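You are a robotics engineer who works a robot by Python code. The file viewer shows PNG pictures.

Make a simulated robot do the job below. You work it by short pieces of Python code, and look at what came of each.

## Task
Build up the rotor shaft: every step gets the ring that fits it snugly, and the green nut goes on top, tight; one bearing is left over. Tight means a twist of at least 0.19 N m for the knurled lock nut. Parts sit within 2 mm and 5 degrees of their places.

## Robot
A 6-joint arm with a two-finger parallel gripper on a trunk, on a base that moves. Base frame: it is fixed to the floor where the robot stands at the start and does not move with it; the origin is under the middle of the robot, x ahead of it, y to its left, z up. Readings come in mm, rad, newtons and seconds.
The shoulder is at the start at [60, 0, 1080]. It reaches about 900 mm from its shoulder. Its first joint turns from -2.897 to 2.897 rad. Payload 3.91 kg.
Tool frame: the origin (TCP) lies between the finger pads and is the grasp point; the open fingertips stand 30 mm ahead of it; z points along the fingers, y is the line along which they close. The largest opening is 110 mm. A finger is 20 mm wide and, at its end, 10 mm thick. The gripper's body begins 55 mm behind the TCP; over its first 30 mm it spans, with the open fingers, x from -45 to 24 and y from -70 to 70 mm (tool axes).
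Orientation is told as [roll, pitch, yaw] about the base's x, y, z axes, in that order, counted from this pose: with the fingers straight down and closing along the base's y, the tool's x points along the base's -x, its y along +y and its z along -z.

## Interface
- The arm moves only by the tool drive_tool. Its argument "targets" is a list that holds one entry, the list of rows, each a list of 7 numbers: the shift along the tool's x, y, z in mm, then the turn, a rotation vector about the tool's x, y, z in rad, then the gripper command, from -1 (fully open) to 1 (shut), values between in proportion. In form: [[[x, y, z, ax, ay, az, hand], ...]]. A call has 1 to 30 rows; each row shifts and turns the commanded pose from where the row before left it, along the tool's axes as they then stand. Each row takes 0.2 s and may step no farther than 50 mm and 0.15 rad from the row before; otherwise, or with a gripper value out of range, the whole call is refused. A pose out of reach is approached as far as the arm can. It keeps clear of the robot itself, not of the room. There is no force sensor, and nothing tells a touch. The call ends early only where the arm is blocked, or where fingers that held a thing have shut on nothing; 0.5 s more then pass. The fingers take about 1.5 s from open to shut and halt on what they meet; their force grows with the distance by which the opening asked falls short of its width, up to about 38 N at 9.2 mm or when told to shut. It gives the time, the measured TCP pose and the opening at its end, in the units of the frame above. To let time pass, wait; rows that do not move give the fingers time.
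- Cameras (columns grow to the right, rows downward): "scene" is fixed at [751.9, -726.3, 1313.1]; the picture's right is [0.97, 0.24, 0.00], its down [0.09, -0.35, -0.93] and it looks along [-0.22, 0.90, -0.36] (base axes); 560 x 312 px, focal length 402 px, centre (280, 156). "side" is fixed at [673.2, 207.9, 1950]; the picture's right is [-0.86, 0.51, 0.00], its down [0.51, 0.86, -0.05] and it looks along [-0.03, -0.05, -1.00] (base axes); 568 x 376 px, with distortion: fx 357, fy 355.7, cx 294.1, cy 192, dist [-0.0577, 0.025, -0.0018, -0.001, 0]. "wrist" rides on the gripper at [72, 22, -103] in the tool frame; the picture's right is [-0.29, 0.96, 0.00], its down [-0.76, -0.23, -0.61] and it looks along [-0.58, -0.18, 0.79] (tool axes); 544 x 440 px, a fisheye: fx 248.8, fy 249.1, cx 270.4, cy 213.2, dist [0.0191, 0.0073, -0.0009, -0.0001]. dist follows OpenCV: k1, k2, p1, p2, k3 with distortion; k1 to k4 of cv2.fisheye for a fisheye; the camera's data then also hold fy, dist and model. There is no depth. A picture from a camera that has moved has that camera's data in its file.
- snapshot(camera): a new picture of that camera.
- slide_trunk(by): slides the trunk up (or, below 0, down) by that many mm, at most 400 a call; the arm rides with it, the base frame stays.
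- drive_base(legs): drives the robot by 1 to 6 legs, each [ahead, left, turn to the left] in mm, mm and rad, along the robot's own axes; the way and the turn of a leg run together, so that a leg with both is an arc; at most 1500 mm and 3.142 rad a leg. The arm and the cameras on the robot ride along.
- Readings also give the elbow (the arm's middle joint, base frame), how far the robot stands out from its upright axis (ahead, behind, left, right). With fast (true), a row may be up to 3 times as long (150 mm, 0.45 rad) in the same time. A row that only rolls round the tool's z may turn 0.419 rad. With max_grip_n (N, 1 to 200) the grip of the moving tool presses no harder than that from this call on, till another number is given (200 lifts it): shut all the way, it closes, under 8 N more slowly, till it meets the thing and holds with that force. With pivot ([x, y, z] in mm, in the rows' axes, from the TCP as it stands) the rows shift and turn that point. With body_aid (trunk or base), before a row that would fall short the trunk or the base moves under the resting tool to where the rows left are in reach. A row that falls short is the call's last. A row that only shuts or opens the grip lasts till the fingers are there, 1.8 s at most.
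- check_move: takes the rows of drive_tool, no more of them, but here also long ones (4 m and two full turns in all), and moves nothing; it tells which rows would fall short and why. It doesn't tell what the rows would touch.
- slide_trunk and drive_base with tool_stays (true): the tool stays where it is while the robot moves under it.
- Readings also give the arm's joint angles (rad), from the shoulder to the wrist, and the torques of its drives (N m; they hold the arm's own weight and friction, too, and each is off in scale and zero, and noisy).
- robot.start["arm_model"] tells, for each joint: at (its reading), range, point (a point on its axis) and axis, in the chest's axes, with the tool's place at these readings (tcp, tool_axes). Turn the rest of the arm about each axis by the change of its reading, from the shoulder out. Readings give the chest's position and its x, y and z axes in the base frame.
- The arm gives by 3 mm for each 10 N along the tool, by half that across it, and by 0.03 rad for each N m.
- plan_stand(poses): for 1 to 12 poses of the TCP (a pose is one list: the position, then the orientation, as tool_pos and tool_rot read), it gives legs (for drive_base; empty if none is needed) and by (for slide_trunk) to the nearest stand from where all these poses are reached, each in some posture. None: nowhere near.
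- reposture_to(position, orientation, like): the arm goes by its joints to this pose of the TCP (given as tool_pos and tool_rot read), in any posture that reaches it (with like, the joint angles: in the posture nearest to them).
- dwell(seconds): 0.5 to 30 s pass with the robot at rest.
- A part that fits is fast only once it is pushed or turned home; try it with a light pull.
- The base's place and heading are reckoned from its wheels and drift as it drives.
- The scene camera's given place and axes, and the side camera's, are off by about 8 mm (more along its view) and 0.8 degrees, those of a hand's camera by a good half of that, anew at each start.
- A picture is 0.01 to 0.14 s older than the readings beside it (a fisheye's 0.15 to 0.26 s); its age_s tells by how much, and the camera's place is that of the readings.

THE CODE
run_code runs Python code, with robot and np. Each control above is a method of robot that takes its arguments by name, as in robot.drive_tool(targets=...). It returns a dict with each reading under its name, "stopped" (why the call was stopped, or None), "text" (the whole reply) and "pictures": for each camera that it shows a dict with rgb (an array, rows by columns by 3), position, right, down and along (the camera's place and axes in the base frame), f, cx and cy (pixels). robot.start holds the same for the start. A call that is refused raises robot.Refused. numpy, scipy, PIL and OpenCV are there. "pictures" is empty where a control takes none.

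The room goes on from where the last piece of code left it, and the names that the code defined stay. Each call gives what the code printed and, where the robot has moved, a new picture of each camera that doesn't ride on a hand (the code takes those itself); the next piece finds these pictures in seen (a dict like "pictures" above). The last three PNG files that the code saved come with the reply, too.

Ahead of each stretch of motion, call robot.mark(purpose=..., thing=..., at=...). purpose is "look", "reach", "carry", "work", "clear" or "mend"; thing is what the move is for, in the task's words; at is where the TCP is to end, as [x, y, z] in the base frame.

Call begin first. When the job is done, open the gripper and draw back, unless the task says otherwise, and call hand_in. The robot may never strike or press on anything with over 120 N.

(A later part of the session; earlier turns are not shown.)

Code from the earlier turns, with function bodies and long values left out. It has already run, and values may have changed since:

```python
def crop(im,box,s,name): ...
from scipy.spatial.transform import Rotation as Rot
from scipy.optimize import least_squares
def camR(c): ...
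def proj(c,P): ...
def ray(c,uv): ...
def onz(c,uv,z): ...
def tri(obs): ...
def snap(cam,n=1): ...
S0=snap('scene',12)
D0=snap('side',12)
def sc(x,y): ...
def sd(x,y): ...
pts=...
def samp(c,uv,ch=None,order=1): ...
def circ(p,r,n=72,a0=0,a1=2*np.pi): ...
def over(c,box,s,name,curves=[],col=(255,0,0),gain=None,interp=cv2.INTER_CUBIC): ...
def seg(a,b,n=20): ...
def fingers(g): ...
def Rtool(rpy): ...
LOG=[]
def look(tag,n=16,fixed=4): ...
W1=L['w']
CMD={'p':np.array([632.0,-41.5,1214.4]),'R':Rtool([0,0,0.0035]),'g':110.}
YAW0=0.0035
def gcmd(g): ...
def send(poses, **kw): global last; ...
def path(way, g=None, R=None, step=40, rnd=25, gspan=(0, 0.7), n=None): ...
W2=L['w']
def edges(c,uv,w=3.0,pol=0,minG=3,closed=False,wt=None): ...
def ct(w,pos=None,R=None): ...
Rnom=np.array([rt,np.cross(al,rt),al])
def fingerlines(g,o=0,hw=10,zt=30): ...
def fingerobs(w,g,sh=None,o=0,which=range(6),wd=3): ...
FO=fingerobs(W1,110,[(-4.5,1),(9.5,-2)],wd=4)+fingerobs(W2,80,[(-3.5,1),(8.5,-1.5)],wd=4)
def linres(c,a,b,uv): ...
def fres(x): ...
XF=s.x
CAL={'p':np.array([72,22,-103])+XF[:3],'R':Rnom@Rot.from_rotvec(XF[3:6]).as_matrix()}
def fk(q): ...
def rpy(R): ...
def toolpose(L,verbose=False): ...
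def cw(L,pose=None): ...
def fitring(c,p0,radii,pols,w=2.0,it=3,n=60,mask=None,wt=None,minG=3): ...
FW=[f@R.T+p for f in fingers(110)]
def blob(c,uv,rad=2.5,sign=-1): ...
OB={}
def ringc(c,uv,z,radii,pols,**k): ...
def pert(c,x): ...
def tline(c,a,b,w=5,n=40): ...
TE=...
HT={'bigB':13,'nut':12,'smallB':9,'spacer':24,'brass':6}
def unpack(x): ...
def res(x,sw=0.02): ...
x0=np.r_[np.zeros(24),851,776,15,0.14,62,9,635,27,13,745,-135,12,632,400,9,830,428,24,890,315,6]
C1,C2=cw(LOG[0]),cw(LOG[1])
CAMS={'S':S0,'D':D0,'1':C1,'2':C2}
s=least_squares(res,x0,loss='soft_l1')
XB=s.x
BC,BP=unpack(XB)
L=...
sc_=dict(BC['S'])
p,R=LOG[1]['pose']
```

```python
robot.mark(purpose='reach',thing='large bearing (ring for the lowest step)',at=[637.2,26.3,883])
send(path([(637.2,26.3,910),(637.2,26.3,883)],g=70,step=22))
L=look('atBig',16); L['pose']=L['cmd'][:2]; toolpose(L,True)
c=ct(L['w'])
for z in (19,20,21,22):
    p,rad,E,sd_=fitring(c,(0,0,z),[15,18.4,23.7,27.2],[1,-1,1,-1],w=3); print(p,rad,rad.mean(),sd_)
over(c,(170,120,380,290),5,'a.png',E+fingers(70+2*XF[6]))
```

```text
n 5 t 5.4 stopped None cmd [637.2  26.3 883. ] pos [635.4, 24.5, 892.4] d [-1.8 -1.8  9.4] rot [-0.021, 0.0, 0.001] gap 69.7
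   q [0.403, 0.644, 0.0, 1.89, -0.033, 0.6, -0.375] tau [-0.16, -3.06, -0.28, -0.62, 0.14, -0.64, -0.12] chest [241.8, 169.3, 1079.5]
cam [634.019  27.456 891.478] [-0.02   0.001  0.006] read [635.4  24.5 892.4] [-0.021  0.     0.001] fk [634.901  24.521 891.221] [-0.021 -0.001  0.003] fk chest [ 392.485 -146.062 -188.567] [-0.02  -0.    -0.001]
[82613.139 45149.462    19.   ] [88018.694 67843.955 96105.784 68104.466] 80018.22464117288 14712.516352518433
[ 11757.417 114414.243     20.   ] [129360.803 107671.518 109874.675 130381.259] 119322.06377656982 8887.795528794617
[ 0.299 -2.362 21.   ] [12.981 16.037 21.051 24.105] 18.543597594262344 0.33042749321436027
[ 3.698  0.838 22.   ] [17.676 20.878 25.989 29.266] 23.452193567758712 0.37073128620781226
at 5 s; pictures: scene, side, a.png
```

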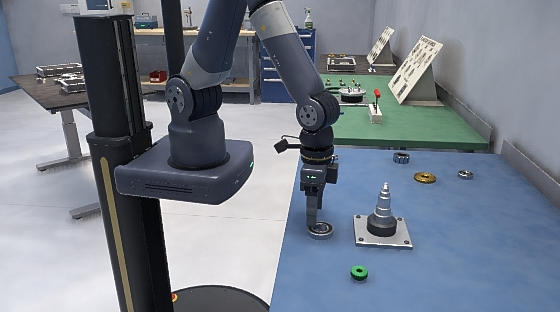

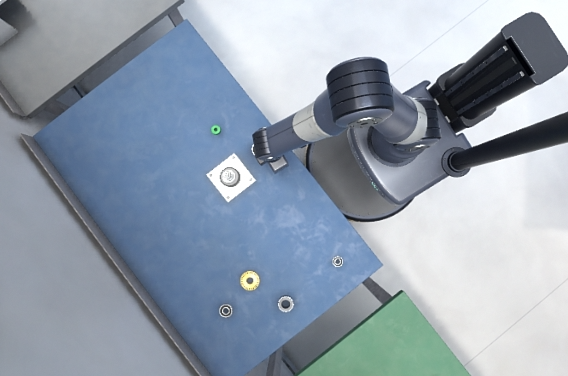

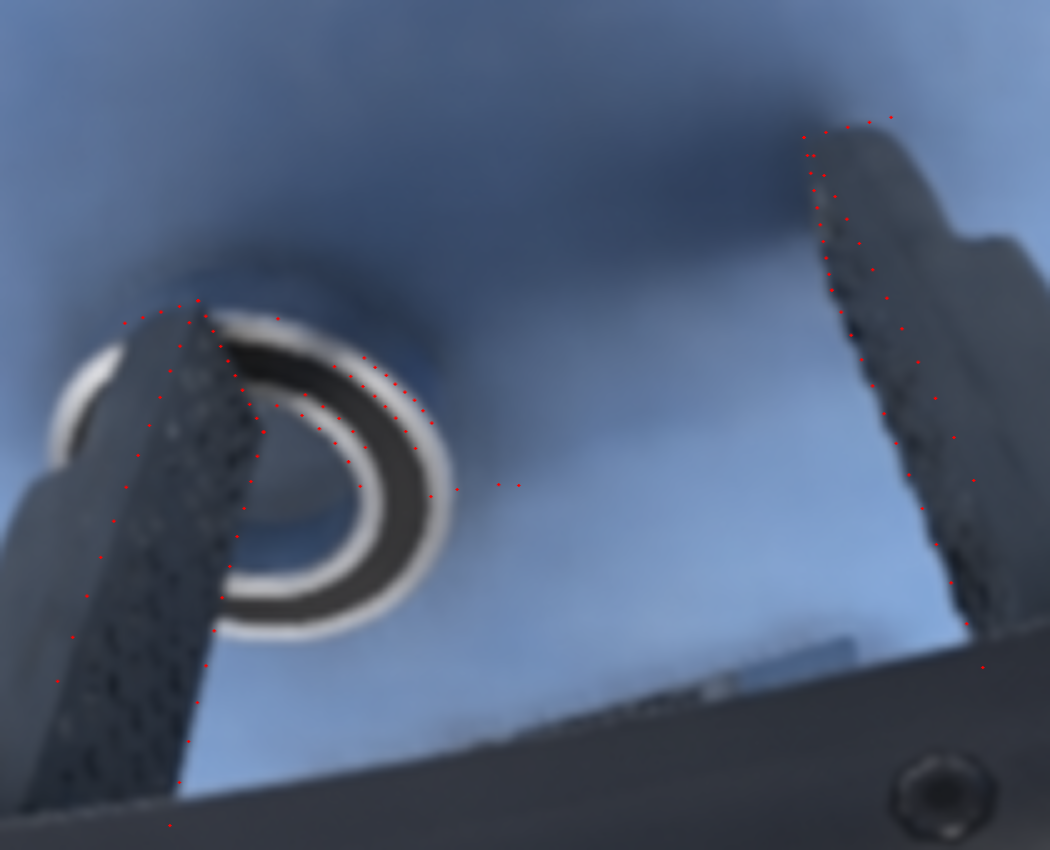

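```python
pz,Rz=toolpose(L); pz=pz+[3.5,1.0,-1.2]
c=cw(L,(pz,Rz))
p0=onz(c,[(170+250/5,120+475/5)],861.5)[0]; print(p0)
def maskf(d,r_): 
    a=np.degrees(np.arctan2(d[:,1],d[:,0])); return (a>0)&(a<150)
for z in (860,861,862,863):
    p,rad,E,sd_=fitring(c,onz(c,[(170+250/5,120+480/5)],z)[0],[15,18.4,23.7,27.2],[1,-1,1,-1],w=4,mask=maskf); print(p,rad,rad.mean(),sd_)
over(c,(170,120,380,290),5,'a.png',E)
dd=np.abs(L['s']['avg']-S0['avg']).mean(2); print(dd[140:290,340:490].max())
sc_['avg']=L['s']['avg']
over(sc_,(280,135,490,295),5,'b.png',[circ(p,27.5)]+[circ(BP[k],r_,30) for k,r_ in [('bigB',27.5),('nut',15),('spacer',24),('brass',30)]])
```

```text
[654.658 -13.766 861.5  ]
[657.997 -16.805 860.   ] [15.616 18.675 24.534 27.739] 21.640794616079006 0.08856704140130489
[657.29  -16.286 861.   ] [15.491 18.526 24.337 27.517] 21.46768766400836 0.08804078846663366
[656.583 -15.767 862.   ] [15.366 18.376 24.141 27.295] 21.29458177600938 0.08741114984069753
[655.876 -15.248 863.   ] [15.241 18.227 23.945 27.073] 21.121477243486886 0.08678123851227859
50.166668
at 5 s; pictures: a.png, b.png
```

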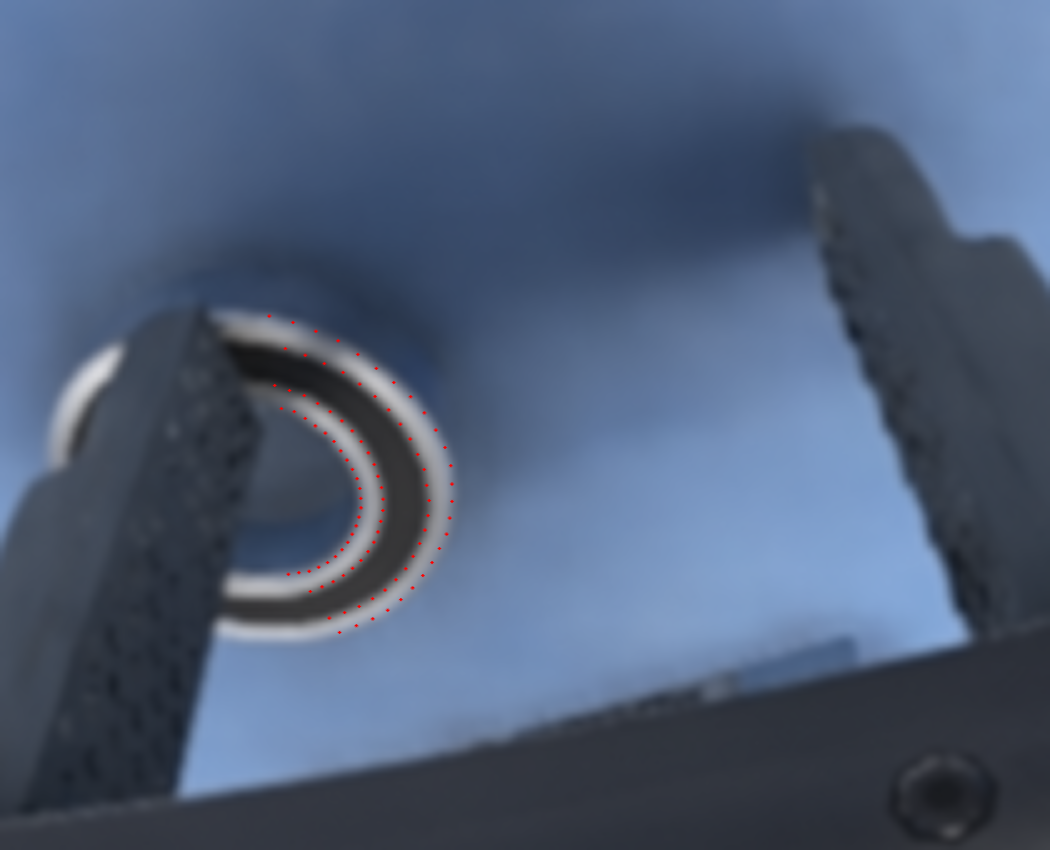

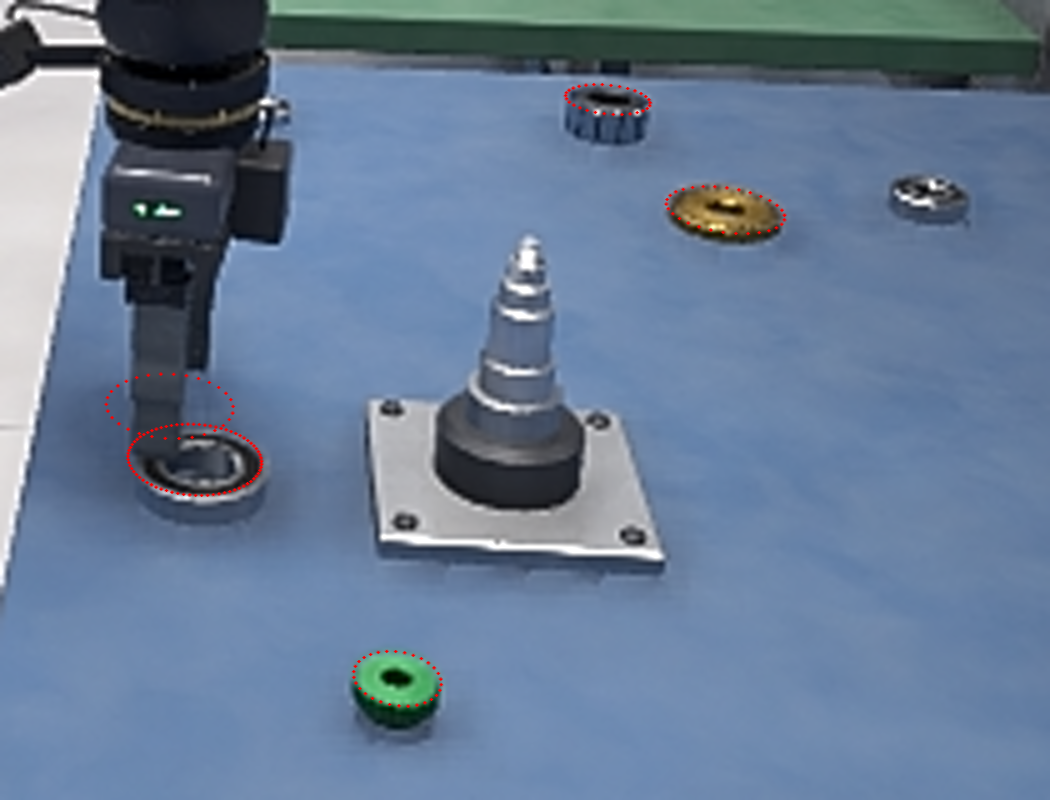

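```python
robot.mark(purpose='mend',thing='large bearing (ring for the lowest step)',at=[658,-17,902])
send(path([(637.2,26.3,912),(658,-17,912),(658,-17,902)],step=20,rnd=[10,8]))
L=look('aboveBig2',16); L['pose']=L['cmd'][:2]; toolpose(L,True)
c=cw(L)
for z in (859,860,861,862,863):
    p,rad,E,sd_=fitring(c,onz(c,proj(c,(658,-17,861)),z)[0],[15,18.4,23.9,27.2],[1,-1,1,-1],w=4); print(p,rad,rad.mean(),sd_)
over(c,(170,110,380,280),5,'a.png',E)
```

```text
n 6 t 7.2 stopped None cmd [658. -17. 902.] pos [655.5, -20.7, 902.9] d [-2.5 -3.7  0.9] rot [0.0, 0.004, 0.002] gap 70.1
   q [0.494, 0.677, 0.0, 1.756, -0.005, 0.71, -0.49] tau [-1.19, -12.79, -0.15, -3.9, -0.02, -0.18, -0.12] chest [242.7, 168.3, 1080.1]
cam [653.675 -17.989 903.359] [-0.001  0.005  0.004] read [655.5 -20.7 902.9] [-0.     0.004  0.002] fk [655.069 -20.663 903.02 ] [-0.002  0.003  0.003] fk chest [ 411.809 -190.404 -176.833] [-0.002  0.003 -0.   ]
[658.375 -16.903 859.   ] [15.408 18.785 24.631 27.873] 21.67445689046253 0.09660022187577155
[657.874 -16.765 860.   ] [15.296 18.649 24.452 27.671] 21.51707839795143 0.09606097600415175
[657.372 -16.627 861.   ] [15.184 18.513 24.274 27.468] 21.359699878049817 0.09552077677538584
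[656.871 -16.488 862.   ] [15.072 18.376 24.095 27.266] 21.20232103649311 0.09497892187667034
[656.37 -16.35 863.  ] [14.96  18.24  23.916 27.064] 21.04494211595776 0.09443740669004796
at 7 s; pictures: scene, side, a.png
```

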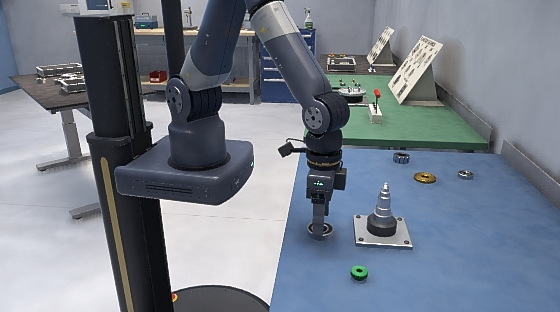

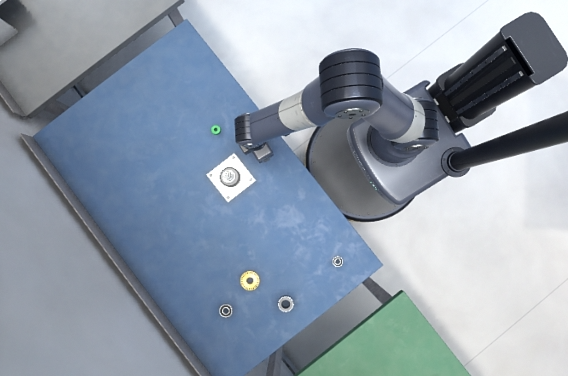

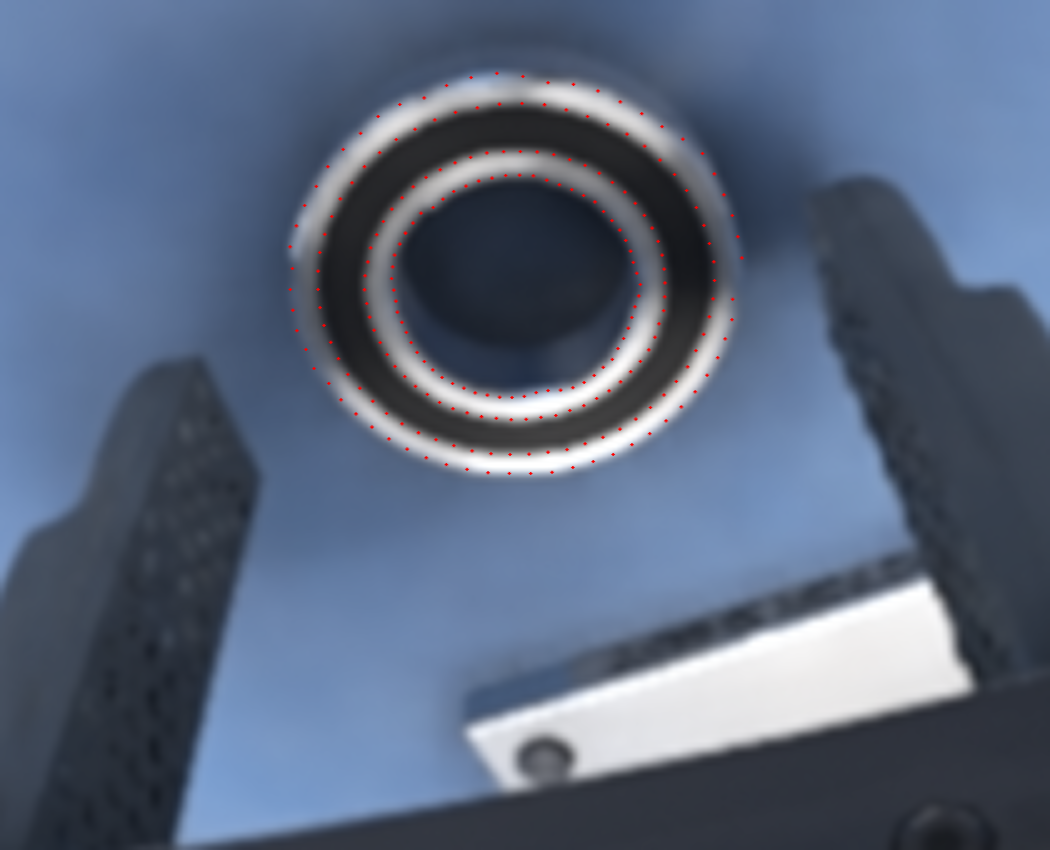

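```python
robot.mark(purpose='reach',thing='large bearing (ring for the lowest step)',at=[657.2,-16.6,881.5])
send(path([(657.2,-16.6,881.5)],step=12))
L=look('atBig2',12); L['pose']=L['cmd'][:2]
c=ct(L['w']); p,rad,E,sd_=fitring(c,(0,0,20),[15,18.4,24.1,27.3],[1,-1,1,-1],w=3); print(p,rad,rad.mean(),sd_)
if np.hypot(*p[:2])<2 and sd_<0.2:
    send([(CMD['p'],CMD['R'],0.)])
    L=look('gripBig',16); L['pose']=L['cmd'][:2]; c=ct(L['w'])
    for z in (19,20,21):
        p,rad,E,sd_=fitring(c,(0,0,z),[15,18.4,24.1,27.3],[1,-1,1,-1],w=3); print(p,rad,rad.mean(),sd_)
over(c,(170,120,380,290),5,'a.png',E)
```

```text
n 3 t 8.8 stopped None cmd [657.2 -16.6 881.5] pos [654.4, -19.1, 882.1] d [-2.8 -2.5  0.6] rot [0.0, 0.004, 0.002] gap 70.1
   q [0.49, 0.723, 0.0, 1.763, -0.005, 0.656, -0.487] tau [-1.85, -13.92, -0.04, -3.8, 0.08, -0.15, -0.04] chest [242.7, 168.3, 1080.1]
[ 0.997 -0.23  20.   ] [15.003 18.42  24.308 27.503] 21.308624004079963 0.14038730328074678
n 1 t 10.3 stopped None cmd [657.2 -16.6 881.5] pos [655.2, -19.5, 881.2] d [-2.  -2.9 -0.3] rot [0.0, 0.004, 0.002] gap 54.0
   q [0.492, 0.726, 0.0, 1.761, -0.005, 0.656, -0.487] tau [-1.71, -13.51, -0.39, -4.13, 0.16, -0.39, -0.12] chest [242.8, 168.3, 1080.1]
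[ 0.424  0.115 19.   ] [15.008 18.293 24.078 27.156] 21.133652160199013 0.10031629797348174
[-0.175 -0.055 20.   ] [15.141 18.454 24.289 27.394] 21.319514491744506 0.10109004721975268
[-0.775 -0.224 21.   ] [15.273 18.614 24.501 27.633] 21.505376173316645 0.10186553891704264
at 10 s; pictures: scene, side, a.png
```

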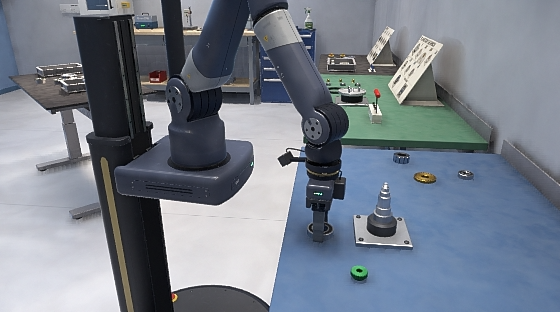

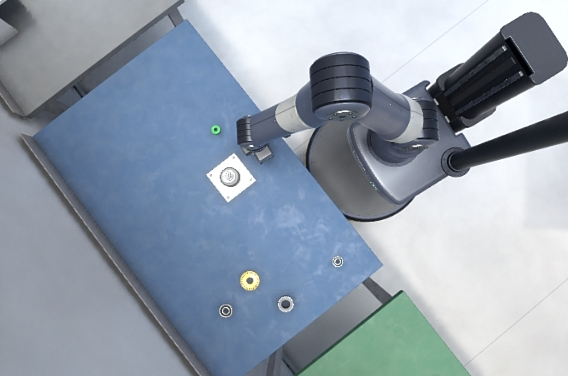

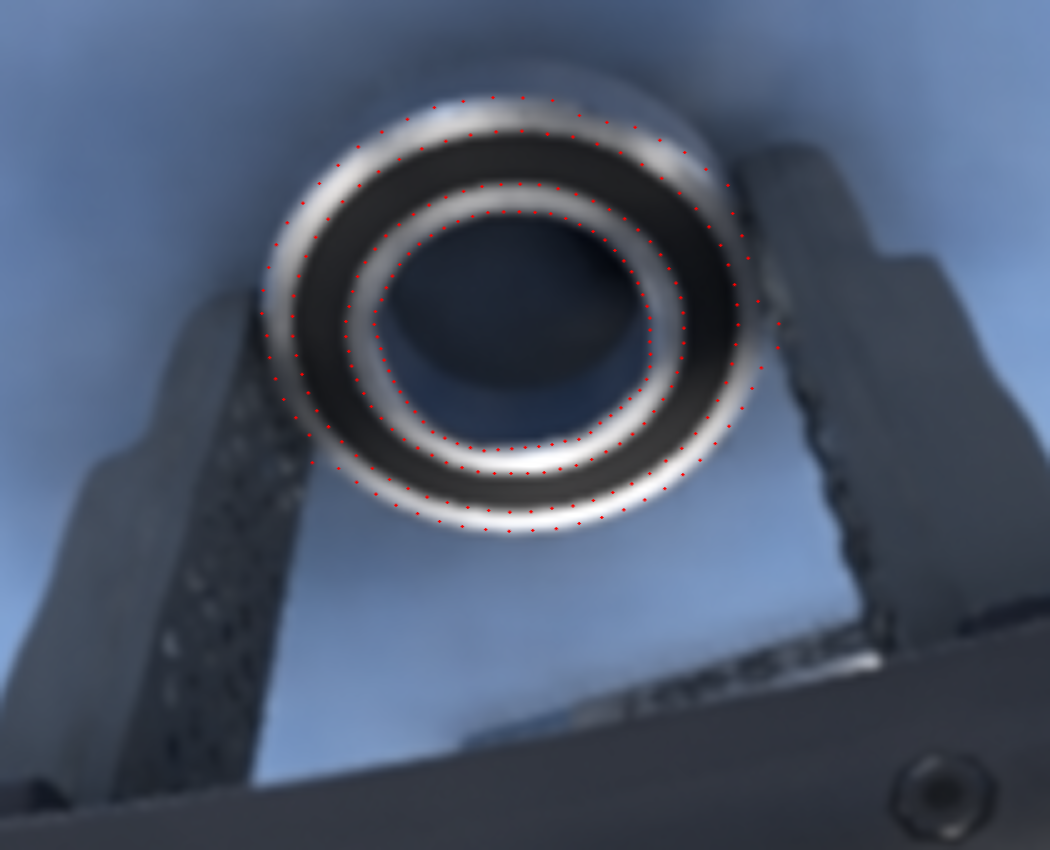

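```python
SH=np.array([780.5,12.5])
prof=[(30,857.5),(30,879.5),(19,879.5),(19,893.5),(15,893.5),(15,907.5),(12.5,907.5),(12.5,932),(10,932),(10,940),(7.5,940),(7.5,950),(4,950),(4,962)]
sc_['avg']=S0['avg']
over(sc_,(360,175,410,245),14,'b.png',[circ((*XB[25:27],z),r,40) for r,z in prof])
robot.mark(purpose='carry',thing='large bearing onto the lowest step of the rotor shaft',at=[780.5,12.5,980])
send(path([(657.2,-16.6,1018),(*SH,1018),(*SH,980)],step=35,rnd=[90,16]))
L=look('bigOverTip',24); L['pose']=L['cmd'][:2]; toolpose(L,True); c=ct(L['w'])
p,rad,E,sd_=fitring(c,(0,0,20),[15,18.4,24.1,27.3],[1,-1,1,-1],w=3); print(p,rad,rad.mean(),sd_)
over(cw(L),(170,60,380,260),5,'a.png')
```

```text
n 11 t 13.0 stopped None cmd [780.5  12.5 980. ] pos [777.9, 12.0, 981.7] d [-2.6 -0.5  1.7] rot [0.0, 0.002, 0.002] gap 54.0
   q [0.323, 0.724, 0.0, 1.34, -0.002, 1.077, -0.321] tau [-1.39, -16.25, -0.09, -6.08, 0.06, -0.17, -0.15] chest [243.0, 168.4, 1080.1]
cam [776.303  13.027 980.27 ] [0.    0.002 0.008] read [777.9  12.  981.7] [0.    0.002 0.002] fk [777.682  11.016 982.062] [-0.002  0.001  0.003] fk chest [ 534.212 -159.244  -97.573] [-0.002 -0.    -0.001]
[-0.245 -0.057 20.   ] [15.05  18.432 24.309 27.104] 21.223981363955875 0.08230713300159564
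at 13 s; pictures: scene, side, b.png, a.png
```

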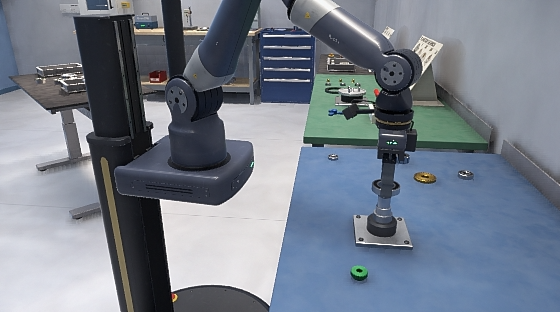

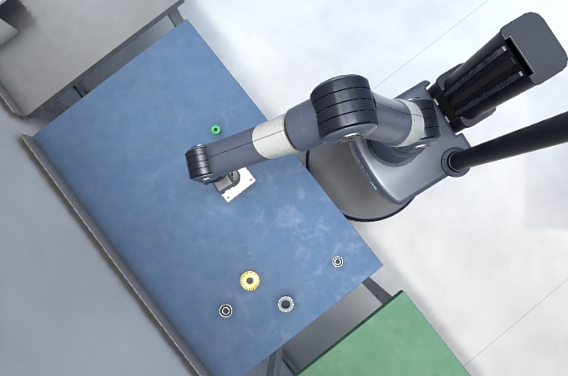

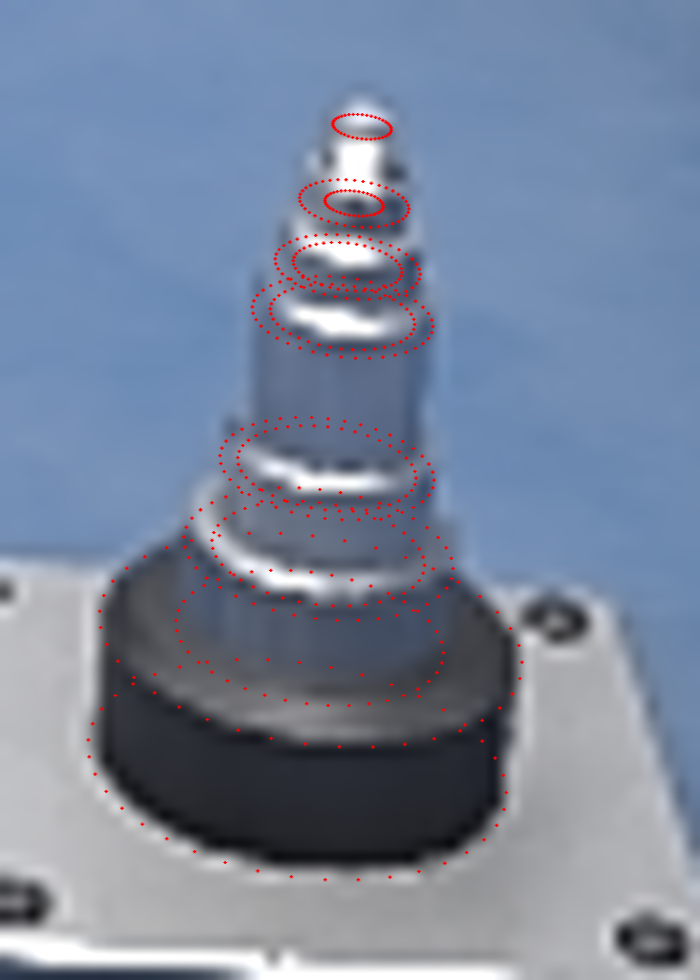

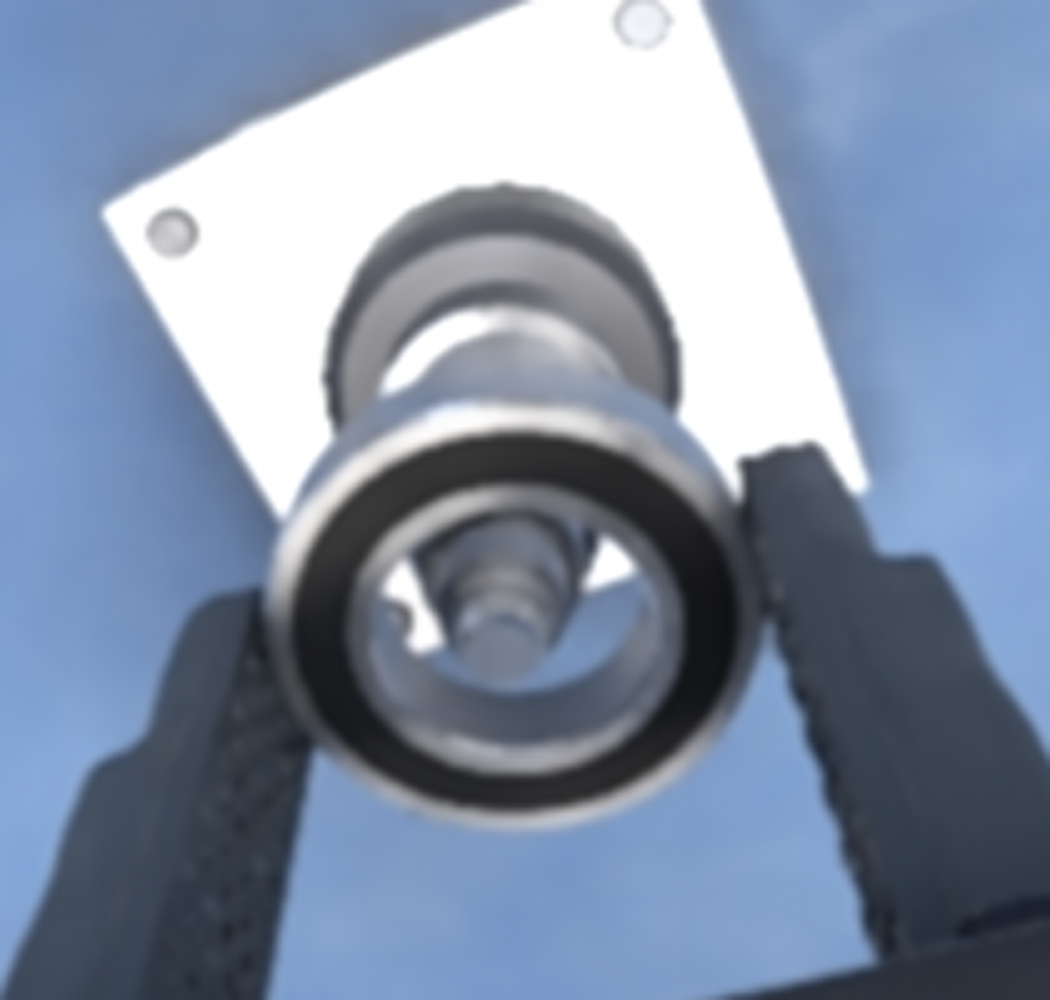

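```python
PAR={}; PRI={}; OBS=[]
def addp(n,v,s): PAR.setdefault(n,float(v)); PRI[n]=(float(v),s)
for i,(v,s_) in enumerate(zip(XF,[5,4,7,.008,.008,.008,3,.5])): addp('c%d'%i,0,s_); PAR['c%d'%i]=v
addp('tx',0,.002); addp('ty',0,.002)
for n,v,s_ in [('sx',781,5),('sy',12.8,5),('sa',.129,.03),('pa',55,1),('zp',858,3),('rc',30,1),('zc',880,3),('rs',19,1),('zs',894,3),('rt',4,1),('zt',964,3),('bloom',.4,.3),('br',62,2),('zb',860,3)]: addp(n,v,s_)
VIEWS={}
Rh=Rot.from_euler('z',YAW0).as_matrix()
def addview(L,sp=0.6,useFK=False):
    pf,Rf=fk(L['r']['joint angles']); u,_,vt=np.linalg.svd(Rf)
    L['R0']=Rh@u@vt; L['p0']=L['pose'][0].copy(); VIEWS[L['tag']]=L
    if useFK: L['p0']=Rh@pf+[245.3,170.6,L['r']['chest position'][2]-1.5]
    for i in range(6): addp(L['tag']+str(i),0,sp if i<3 else .0015)
def calof(P): return np.array([72,22,-103])+[P['c0'],P['c1'],P['c2']], Rnom@Rot.from_rotvec([P['c3'],P['c4'],P['c5']]).as_matrix()
def poseof(P,t):
    L=VIEWS[t]; return L['p0']+[P[t+str(i)] for i in range(3)], Rot.from_rotvec([P[t+'3']+P['tx'],P[t+'4']+P['ty'],P[t+'5']]).as_matrix()@L['R0']
def camof(P,t):
    cp,cR=calof(P)
    if t is None: return ct(W1,cp,cR)
    p,R=poseof(P,t); return ct(VIEWS[t]['w'],p+R@cp,cR@R.T)
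def corner(P,i,r=None,z=None):
    a=P['sa']+3*np.pi/4+i*np.pi/2; r=P['pa']*2**.5 if r is None else r
    return np.array([P['sx']+r*np.cos(a),P['sy']+r*np.sin(a),P['zp'] if z is None else z])
def circres(c,ctr,r,uv):
    q=onz(c,uv,ctr[2])-ctr; n=np.linalg.norm(q,axis=1); u=q/n[:,None]
    a=proj(c,ctr+u*r); t=proj(c,ctr+u*r+0.01*np.cross([0,0,1],u))-a; o=proj(c,ctr+u*(r+.01))-a
    N=np.stack([t[:,1],-t[:,0]],1); N/=np.linalg.norm(N,axis=1,keepdims=True); N*=np.sign((N*o).sum(1))[:,None]
    return ((uv-a)*N).sum(1)
def obsres(P,c,o):
    if o['k']=='plate':
        a,b=corner(P,o['i']),corner(P,o['i']+1); sg=-np.sign(linres(c,a,b,proj(c,(P['sx'],P['sy'],P['zp'])))[0])
        return sg*linres(c,a,b,o['uv'])-P['bloom']
    if o['k']=='circ': return circres(c,np.array([P[o['x']],P[o['y']],P[o['z']]]),P[o['r']],o['uv'])-o.get('b',0)*P['bloom']
    if o['k']=='bolt': return proj(c,corner(P,o['i'],P['br'],P['zb']))[0]-o['uv'][0]
    if o['k']=='pt': return proj(c,[P[o['x']],P[o['y']],P[o['z']]])[0]-o['uv'][0]
    if o['k']=='fing': return linres(c,*fingerlines(o['g'],P['c6'],10+P['c7'])[o['i']],o['uv'])
def solve(free=None,views=None,show=True):
    names=[n for n in PAR if free is None or n in free]
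    ob=[o for o in OBS if len(o['uv']) and (views is None or o['v'] in views)]
    def f(x):
        P=dict(PAR); P.update(zip(names,x)); cams={}; r=[]
        for o in ob:
            if o['v'] not in cams: cams[o['v']]=camof(P,o['v'])
            e=obsres(P,cams[o['v']],o); e=e/np.sqrt(np.sqrt(1+(e/0.35)**2))
            r.append(e/(o.get('s',0.15)*np.sqrt(max(1,len(e)/4))))
        r.append([(P[n]-PRI[n][0])/PRI[n][1] for n in names]); return np.concatenate(r)
    s=least_squares(f,[PAR[n] for n in names],x_scale=[PRI[n][1] for n in names],max_nfev=15,ftol=1e-5)
    PAR.update(zip(names,s.x)); sd=np.sqrt(np.diag(np.linalg.inv(s.jac.T@s.jac)))
    CAL['p'],CAL['R']=calof(PAR)
    if show: print('cost',s.cost,' '.join('%s=%.*f(%.*f)'%(n,4 if PRI[n][1]<.05 else 2,PAR[n],4 if PRI[n][1]<.05 else 2,e) for n,e in zip(names,sd)))
def rmobs(v,name=None): OBS[:]=[o for o in OBS if not(o['v']==v and (name is None or o.get('n')==name))]
def addplate(v,i,t0=.05,t1=.95,w=2.5):
    c=camof(PAR,v); a,b=corner(PAR,i),corner(PAR,i+1); n='pl%d_%.2f'%(i,t0); rmobs(v,n)
    OBS.append(dict(k='plate',v=v,i=i,n=n,uv=edges(c,proj(c,seg(a+(b-a)*t0,a+(b-a)*t1,max(4,int(30*(t1-t0))))),w,minG=6)))
def addcirc(v,r,z,a0=0,a1=360,pol=0,b=0,w=2,x='sx',y='sy',n=None,s=0.15,wt=None,minG=3):
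    c=camof(PAR,v); nm='%s_%s_%d'%(r,z,a0); rmobs(v,nm)
    uv=proj(c,circ((PAR[x],PAR[y],PAR[z]),PAR[r],n or max(5,int((a1-a0)/8)),np.radians(a0),np.radians(a1)))
    OBS.append(dict(k='circ',v=v,n=nm,x=x,y=y,z=z,r=r,b=b,s=s,uv=edges(c,uv,w,pol,wt=wt,minG=minG)))
def showv(v,box,s,name,extra=[],**k): over(camof(PAR,v),box,s,name,[o['uv'] for o in OBS if o['v']==v and len(o['uv'])]+extra,**k)
def rep(v):
    c=camof(PAR,v); print(v,[(o.get('n'),len(o['uv']),round(float(np.median(obsres(PAR,c,o))),2),round(float(obsres(PAR,c,o).std()),2)) for o in OBS if o['v']==v and len(o['uv'])])
for g,i,uv in FO: OBS.append(dict(k='fing',v=None,g=g,i=i,uv=uv,s=0.25))
LG={L['tag']:L for L in LOG}
for t in ['afterdrive','aboveBig','bigOverTip']: addview(LG[t])
for t,k in (('afterdrive','1'),('aboveBig','2')):
    for i in range(4):
        if k in OB['b%d'%(i+1)]: OBS.append(dict(k='bolt',v=t,i=i,n='bolt%d'%i,uv=np.array([OB['b%d'%(i+1)][k]]),s=0.25))
addp('B0x',638,5);addp('B0y',27,5);addp('zB',861.5,2)
for t,k in (('afterdrive','1'),('aboveBig','2')): OBS.append(dict(k='pt',v=t,x='B0x',y='B0y',z='zB',n='B0',uv=np.array([OB['bigB'][k]]),s=0.1))
for it in range(2):
    w=4 if it==0 else 2
    v='afterdrive'; addplate(v,0,w=w);addplate(v,1,w=w);addplate(v,3,w=w);addplate(v,2,.05,.33,w=w);addplate(v,2,.72,.95,w=w)
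    v='aboveBig'; addplate(v,0,w=w);addplate(v,1,.05,.45,w=w);addplate(v,3,.4,.95,w=w)
    v='bigOverTip'; addplate(v,0,w=w);addplate(v,1,.05,.55,w=w);addplate(v,3,w=w); addcirc(v,'rc','zp',115,220,1,-1,w=w)
    if it:
        addcirc('afterdrive','rc','zp',130,260,1,-1); addcirc('aboveBig','rc','zp',100,235,1,-1)
        addcirc(v,'rc','zc',120,215,-1,0,w=3); addcirc(v,'rs','zs',125,220,-1,0.5,w=3); addcirc(v,'rt','zt',-90,70,0,0,w=3,n=12)
    solve()
for t in VIEWS: rep(t)
showv('bigOverTip',(170,35,380,235),5,'a.png')
```

```text
cost 123.35024491315731 c0=-4.49(0.41) c1=-2.30(0.30) c2=7.87(0.54) c3=-0.0038(0.0016) c4=-0.0035(0.0027) c5=0.0038(0.0012) c6=0.81(0.19) c7=-0.28(0.07) tx=-0.0026(0.0017) ty=0.0013(0.0019) sx=780.05(0.71) sy=10.88(0.52) sa=0.1236(0.0018) pa=53.69(0.28) zp=857.86(0.88) rc=29.58(0.13) zc=880.00(3.00) rs=19.00(1.00) zs=894.00(3.00) rt=4.00(1.00) zt=964.00(3.00) bloom=0.49(0.12) br=61.99(0.24) zb=860.09(0.91) afterdrive0=-0.95(0.53) afterdrive1=-0.95(0.51) afterdrive2=-0.44(0.57) afterdrive3=-0.0020(0.0013) afterdrive4=0.0020(0.0014) afterdrive5=-0.0008(0.0012) aboveBig0=0.39(0.44) aboveBig1=0.49(0.42) aboveBig2=0.92(0.45) aboveBig3=-0.0000(0.0014) aboveBig4=-0.0007(0.0015) aboveBig5=0.0003(0.0013) bigOverTip0=0.58(0.46) bigOverTip1=0.51(0.42) bigOverTip2=-0.45(0.48) bigOverTip3=0.0006(0.0014) bigOverTip4=-0.0006(0.0015) bigOverTip5=0.0004(0.0013) B0x=637.91(0.62) B0y=26.01(0.49) zB=861.19(1.26)
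cost 57.40048359481241 c0=-4.64(0.40) c1=-2.37(0.27) c2=8.04(0.53) c3=-0.0036(0.0015) c4=-0.0039(0.0026) c5=0.0039(0.0012) c6=0.73(0.19) c7=-0.29(0.07) tx=-0.0023(0.0016) ty=0.0014(0.0019) sx=779.82(0.68) sy=11.04(0.44) sa=0.1242(0.0018) pa=53.26(0.22) zp=858.03(0.83) rc=29.52(0.12) zc=880.00(3.00) rs=18.28(0.36) zs=898.35(1.50) rt=4.89(0.27) zt=963.28(0.85) bloom=0.73(0.09) br=61.92(0.23) zb=860.17(0.86) afterdrive0=-1.11(0.51) afterdrive1=-0.99(0.50) afterdrive2=-0.23(0.56) afterdrive3=-0.0018(0.0013) afterdrive4=0.0019(0.0013) afterdrive5=-0.0011(0.0012) aboveBig0=0.52(0.43) aboveBig1=0.43(0.41) aboveBig2=0.86(0.44) aboveBig3=0.0001(0.0014) aboveBig4=-0.0005(0.0014) aboveBig5=0.0003(0.0012) bigOverTip0=0.61(0.46) bigOverTip1=0.60(0.42) bigOverTip2=-0.83(0.46) bigOverTip3=0.0004(0.0012) bigOverTip4=-0.0006(0.0014) bigOverTip5=0.0007(0.0013) B0x=637.72(0.60) B0y=26.13(0.44) zB=862.01(1.18)
afterdrive [('bolt0', 1, -0.17, 0.06), ('bolt1', 1, 0.04, 0.08), ('bolt2', 1, 0.03, 0.11), ('bolt3', 1, -0.0, 0.02), ('B0', 1, 0.0, 0.01), ('pl0_0.05', 26, -0.05, 0.06), ('pl1_0.05', 26, 0.01, 0.1), ('pl3_0.05', 26, 0.0, 0.11), ('pl2_0.05', 7, 0.03, 0.05), ('pl2_0.72', 5, -0.08, 0.06), ('rc_zp_130', 16, -0.1, 0.13)]
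aboveBig [('bolt0', 1, -0.02, 0.09), ('bolt1', 1, -0.03, 0.0), ('B0', 1, -0.0, 0.0), ('pl0_0.05', 26, 0.12, 0.14), ('pl1_0.05', 11, 0.0, 0.06), ('pl3_0.40', 16, -0.1, 0.09), ('rc_zp_100', 16, -0.16, 0.23)]
bigOverTip [('pl0_0.05', 26, -0.05, 0.14), ('pl1_0.05', 15, 0.05, 0.05), ('pl3_0.05', 26, 0.01, 0.1), ('rc_zp_115', 13, 0.17, 0.19), ('rs_zs_125', 11, 0.03, 0.13), ('rt_zt_-90', 10, 0.03, 0.5)]
at 13 s; pictures: a.png
```

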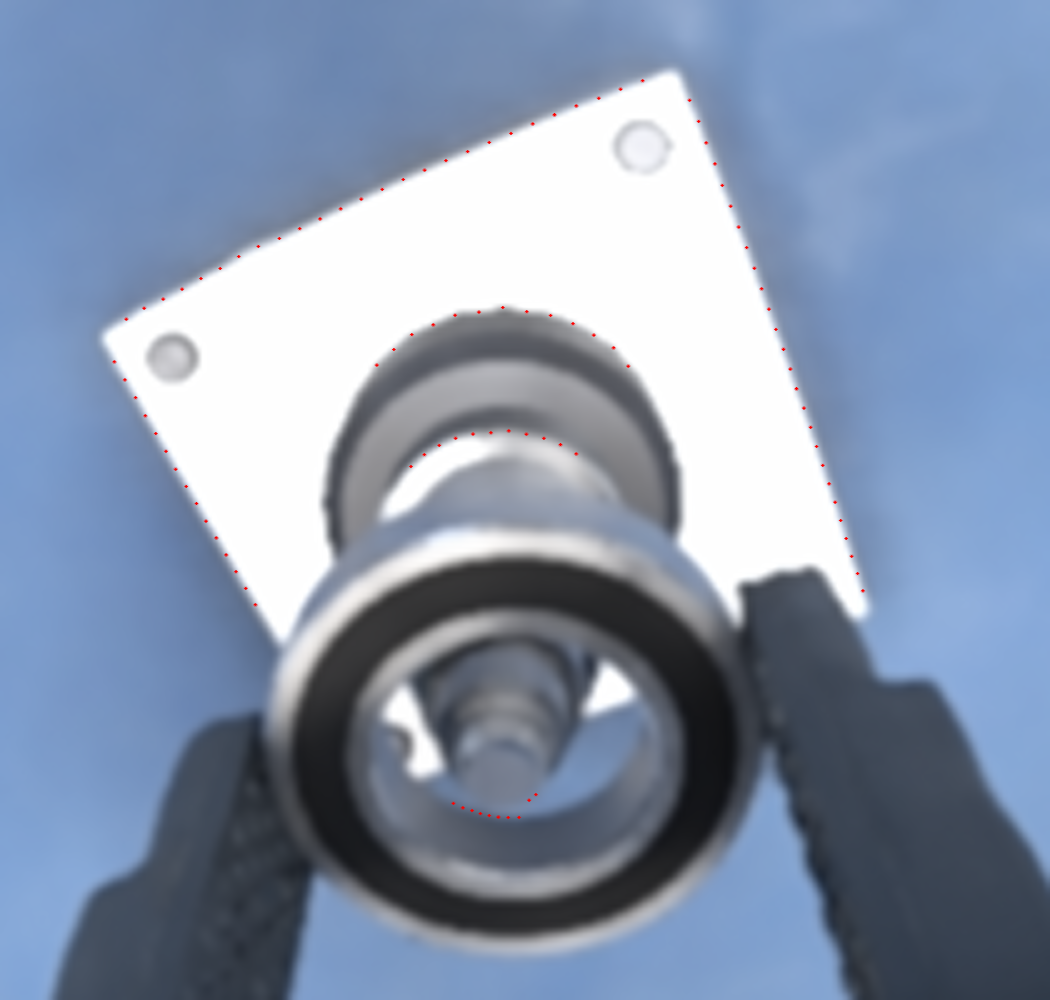

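```python
rmobs('bigOverTip','rt_zt_-90'); PAR['rt']=4; PAR['zt']=963
addp('rB1',18.4,1); addp('rB2',24.2,1); addp('B1x',657.2,3); addp('B1y',-16.6,3)
for t in ('aboveBig2','atBig2'):
    addview(LG[t]); addcirc(t,'rB1','zB',pol=-1,x='B1x',y='B1y',w=3); addcirc(t,'rB2','zB',pol=1,x='B1x',y='B1y',w=3)
addplate('aboveBig2',0,.4,.95,w=3)
addcirc('bigOverTip','rc','zc',120,215,-1,0,w=6)
solve()
def held(L,radii,pols,z0,**k):
    c=ct(L['w']); p,rad,E,sd_=fitring(c,(0,0,z0),radii,pols,**k)
    f=np.mean(radii)/rad.mean(); p=c['position']+(p-c['position'])*f
    return p,rad*f,E,sd_
h,rad,E,sd_=held(L,[PAR['rB1'],PAR['rB2']],[-1,1],20,w=3); print(h,rad,sd_)
def offset(t,h):
    p,R=poseof(PAR,t); q=p+R@h; print('ring at',q,'shaft minus ring',np.array([PAR['sx'],PAR['sy']])-q[:2],'tilt',rpy(R)); return np.array([PAR['sx'],PAR['sy']])-q[:2]
d=offset('bigOverTip',h+[0,0,13])
for t in VIEWS: rep(t)
```

```text
cost 92.59452650604256 c0=-4.62(0.39) c1=-2.49(0.27) c2=8.35(0.51) c3=-0.0031(0.0015) c4=-0.0026(0.0025) c5=0.0042(0.0012) c6=0.63(0.19) c7=-0.32(0.07) tx=-0.0016(0.0016) ty=0.0012(0.0019) sx=780.86(0.65) sy=11.04(0.46) sa=0.1249(0.0018) pa=53.82(0.20) zp=855.89(0.71) rc=29.45(0.13) zc=897.80(1.01) rs=18.69(0.37) zs=897.08(1.50) rt=4.00(1.00) zt=964.00(3.00) bloom=0.56(0.09) br=62.25(0.22) zb=858.05(0.75) afterdrive0=-1.44(0.50) afterdrive1=-1.27(0.50) afterdrive2=-0.25(0.56) afterdrive3=-0.0026(0.0013) afterdrive4=0.0027(0.0013) afterdrive5=-0.0010(0.0012) aboveBig0=0.10(0.37) aboveBig1=0.61(0.41) aboveBig2=0.18(0.40) aboveBig3=0.0000(0.0014) aboveBig4=0.0004(0.0014) aboveBig5=0.0006(0.0012) bigOverTip0=0.73(0.45) bigOverTip1=0.62(0.42) bigOverTip2=-1.01(0.43) bigOverTip3=0.0007(0.0013) bigOverTip4=-0.0018(0.0014) bigOverTip5=0.0008(0.0013) B0x=637.91(0.53) B0y=26.15(0.45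) zB=859.81(1.04) rB1=18.60(0.15) rB2=24.47(0.20) B1x=657.82(0.59) B1y=-17.09(0.46) aboveBig20=-0.07(0.39) aboveBig21=-0.07(0.42) aboveBig22=0.53(0.42) aboveBig23=0.0006(0.0014) aboveBig24=-0.0004(0.0015) aboveBig25=-0.0006(0.0015) atBig20=0.66(0.39) atBig21=0.17(0.42) atBig22=0.03(0.40) atBig23=0.0002(0.0015) atBig24=-0.0002(0.0015) atBig25=0.0000(0.0015)
[-1.129 -0.324 21.685] [18.571 24.491] 0.047173867855718754
ring at [782.387  12.71  944.304] shaft minus ring [-1.526 -1.668] tilt [-0.003 -0.001  0.003]
afterdrive [('bolt0', 1, -0.15, 0.06), ('bolt1', 1, 0.05, 0.05), ('bolt2', 1, 0.06, 0.14), ('bolt3', 1, 0.03, 0.03), ('B0', 1, -0.04, 0.02), ('pl0_0.05', 26, 0.01, 0.06), ('pl1_0.05', 26, 0.02, 0.09), ('pl3_0.05', 26, 0.02, 0.11), ('pl2_0.05', 7, 0.03, 0.05), ('pl2_0.72', 5, -0.05, 0.06), ('rc_zp_130', 16, -0.14, 0.13)]
aboveBig [('bolt0', 1, -0.07, 0.11), ('bolt1', 1, -0.01, 0.01), ('B0', 1, 0.02, 0.01), ('pl0_0.05', 26, 0.08, 0.13), ('pl1_0.05', 11, -0.03, 0.06), ('pl3_0.40', 16, -0.11, 0.09), ('rc_zp_100', 16, -0.18, 0.26)]
bigOverTip [('pl0_0.05', 26, -0.06, 0.14), ('pl1_0.05', 15, 0.05, 0.05), ('pl3_0.05', 26, 0.01, 0.1), ('rc_zp_115', 13, 0.32, 0.19), ('rs_zs_125', 11, 0.02, 0.11), ('rc_zc_120', 11, -0.17, 0.58)]
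aboveBig2 [('rB1_zB_0', 45, 0.05, 0.12), ('rB2_zB_0', 45, -0.08, 0.14), ('pl0_0.40', 15, 0.0, 0.13)]
atBig2 [('rB1_zB_0', 45, -0.04, 0.11), ('rB2_zB_0', 45, 0.04, 0.16)]
at 13 s; pictures: none, as the robot has not moved
```

```python
rmobs('bigOverTip','rc_zc_120'); PAR['zc']=880
SH=np.array([779.0,10.9])
robot.mark(purpose='carry',thing='large bearing onto the lowest step of the rotor shaft',at=[*SH,948])
send(path([(*SH,972),(*SH,948)],step=12,rnd=5))
L=look('bigAboveSeat',32); L['pose']=L['cmd'][:2]; toolpose(L,True); addview(L); v=L['tag']
h,rad,E,sd_=held(L,[PAR['rB1'],PAR['rB2']],[-1,1],20,w=3); print(h,rad,sd_)
showv(v,(150,50,400,270),4.5,'a.png')
showv(v,(230,150,320,250),10,'b.png')
```

```text
n 4 t 14.3 stopped None cmd [779.   10.9 948. ] pos [778.1, 9.7, 948.1] d [-0.9 -1.2  0.1] rot [0.0, 0.002, 0.002] gap 54.0
   q [0.326, 0.777, 0.0, 1.365, -0.002, 1.0, -0.326] tau [-1.92, -17.17, -0.16, -6.05, 0.02, -0.19, -0.02] chest [243.1, 168.3, 1080.1]
cam [776.588  10.679 948.672] [-0.     0.003  0.006] read [778.1   9.7 948.1] [0.    0.002 0.002] fk [776.986   9.619 948.664] [-0.001  0.002  0.005] fk chest [ 533.442 -160.548 -130.956] [-0.001  0.001  0.001]
[-1.116 -0.332 21.643] [18.55  24.512] 0.0517203036913223
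at 14 s; pictures: scene, side, a.png, b.png
```

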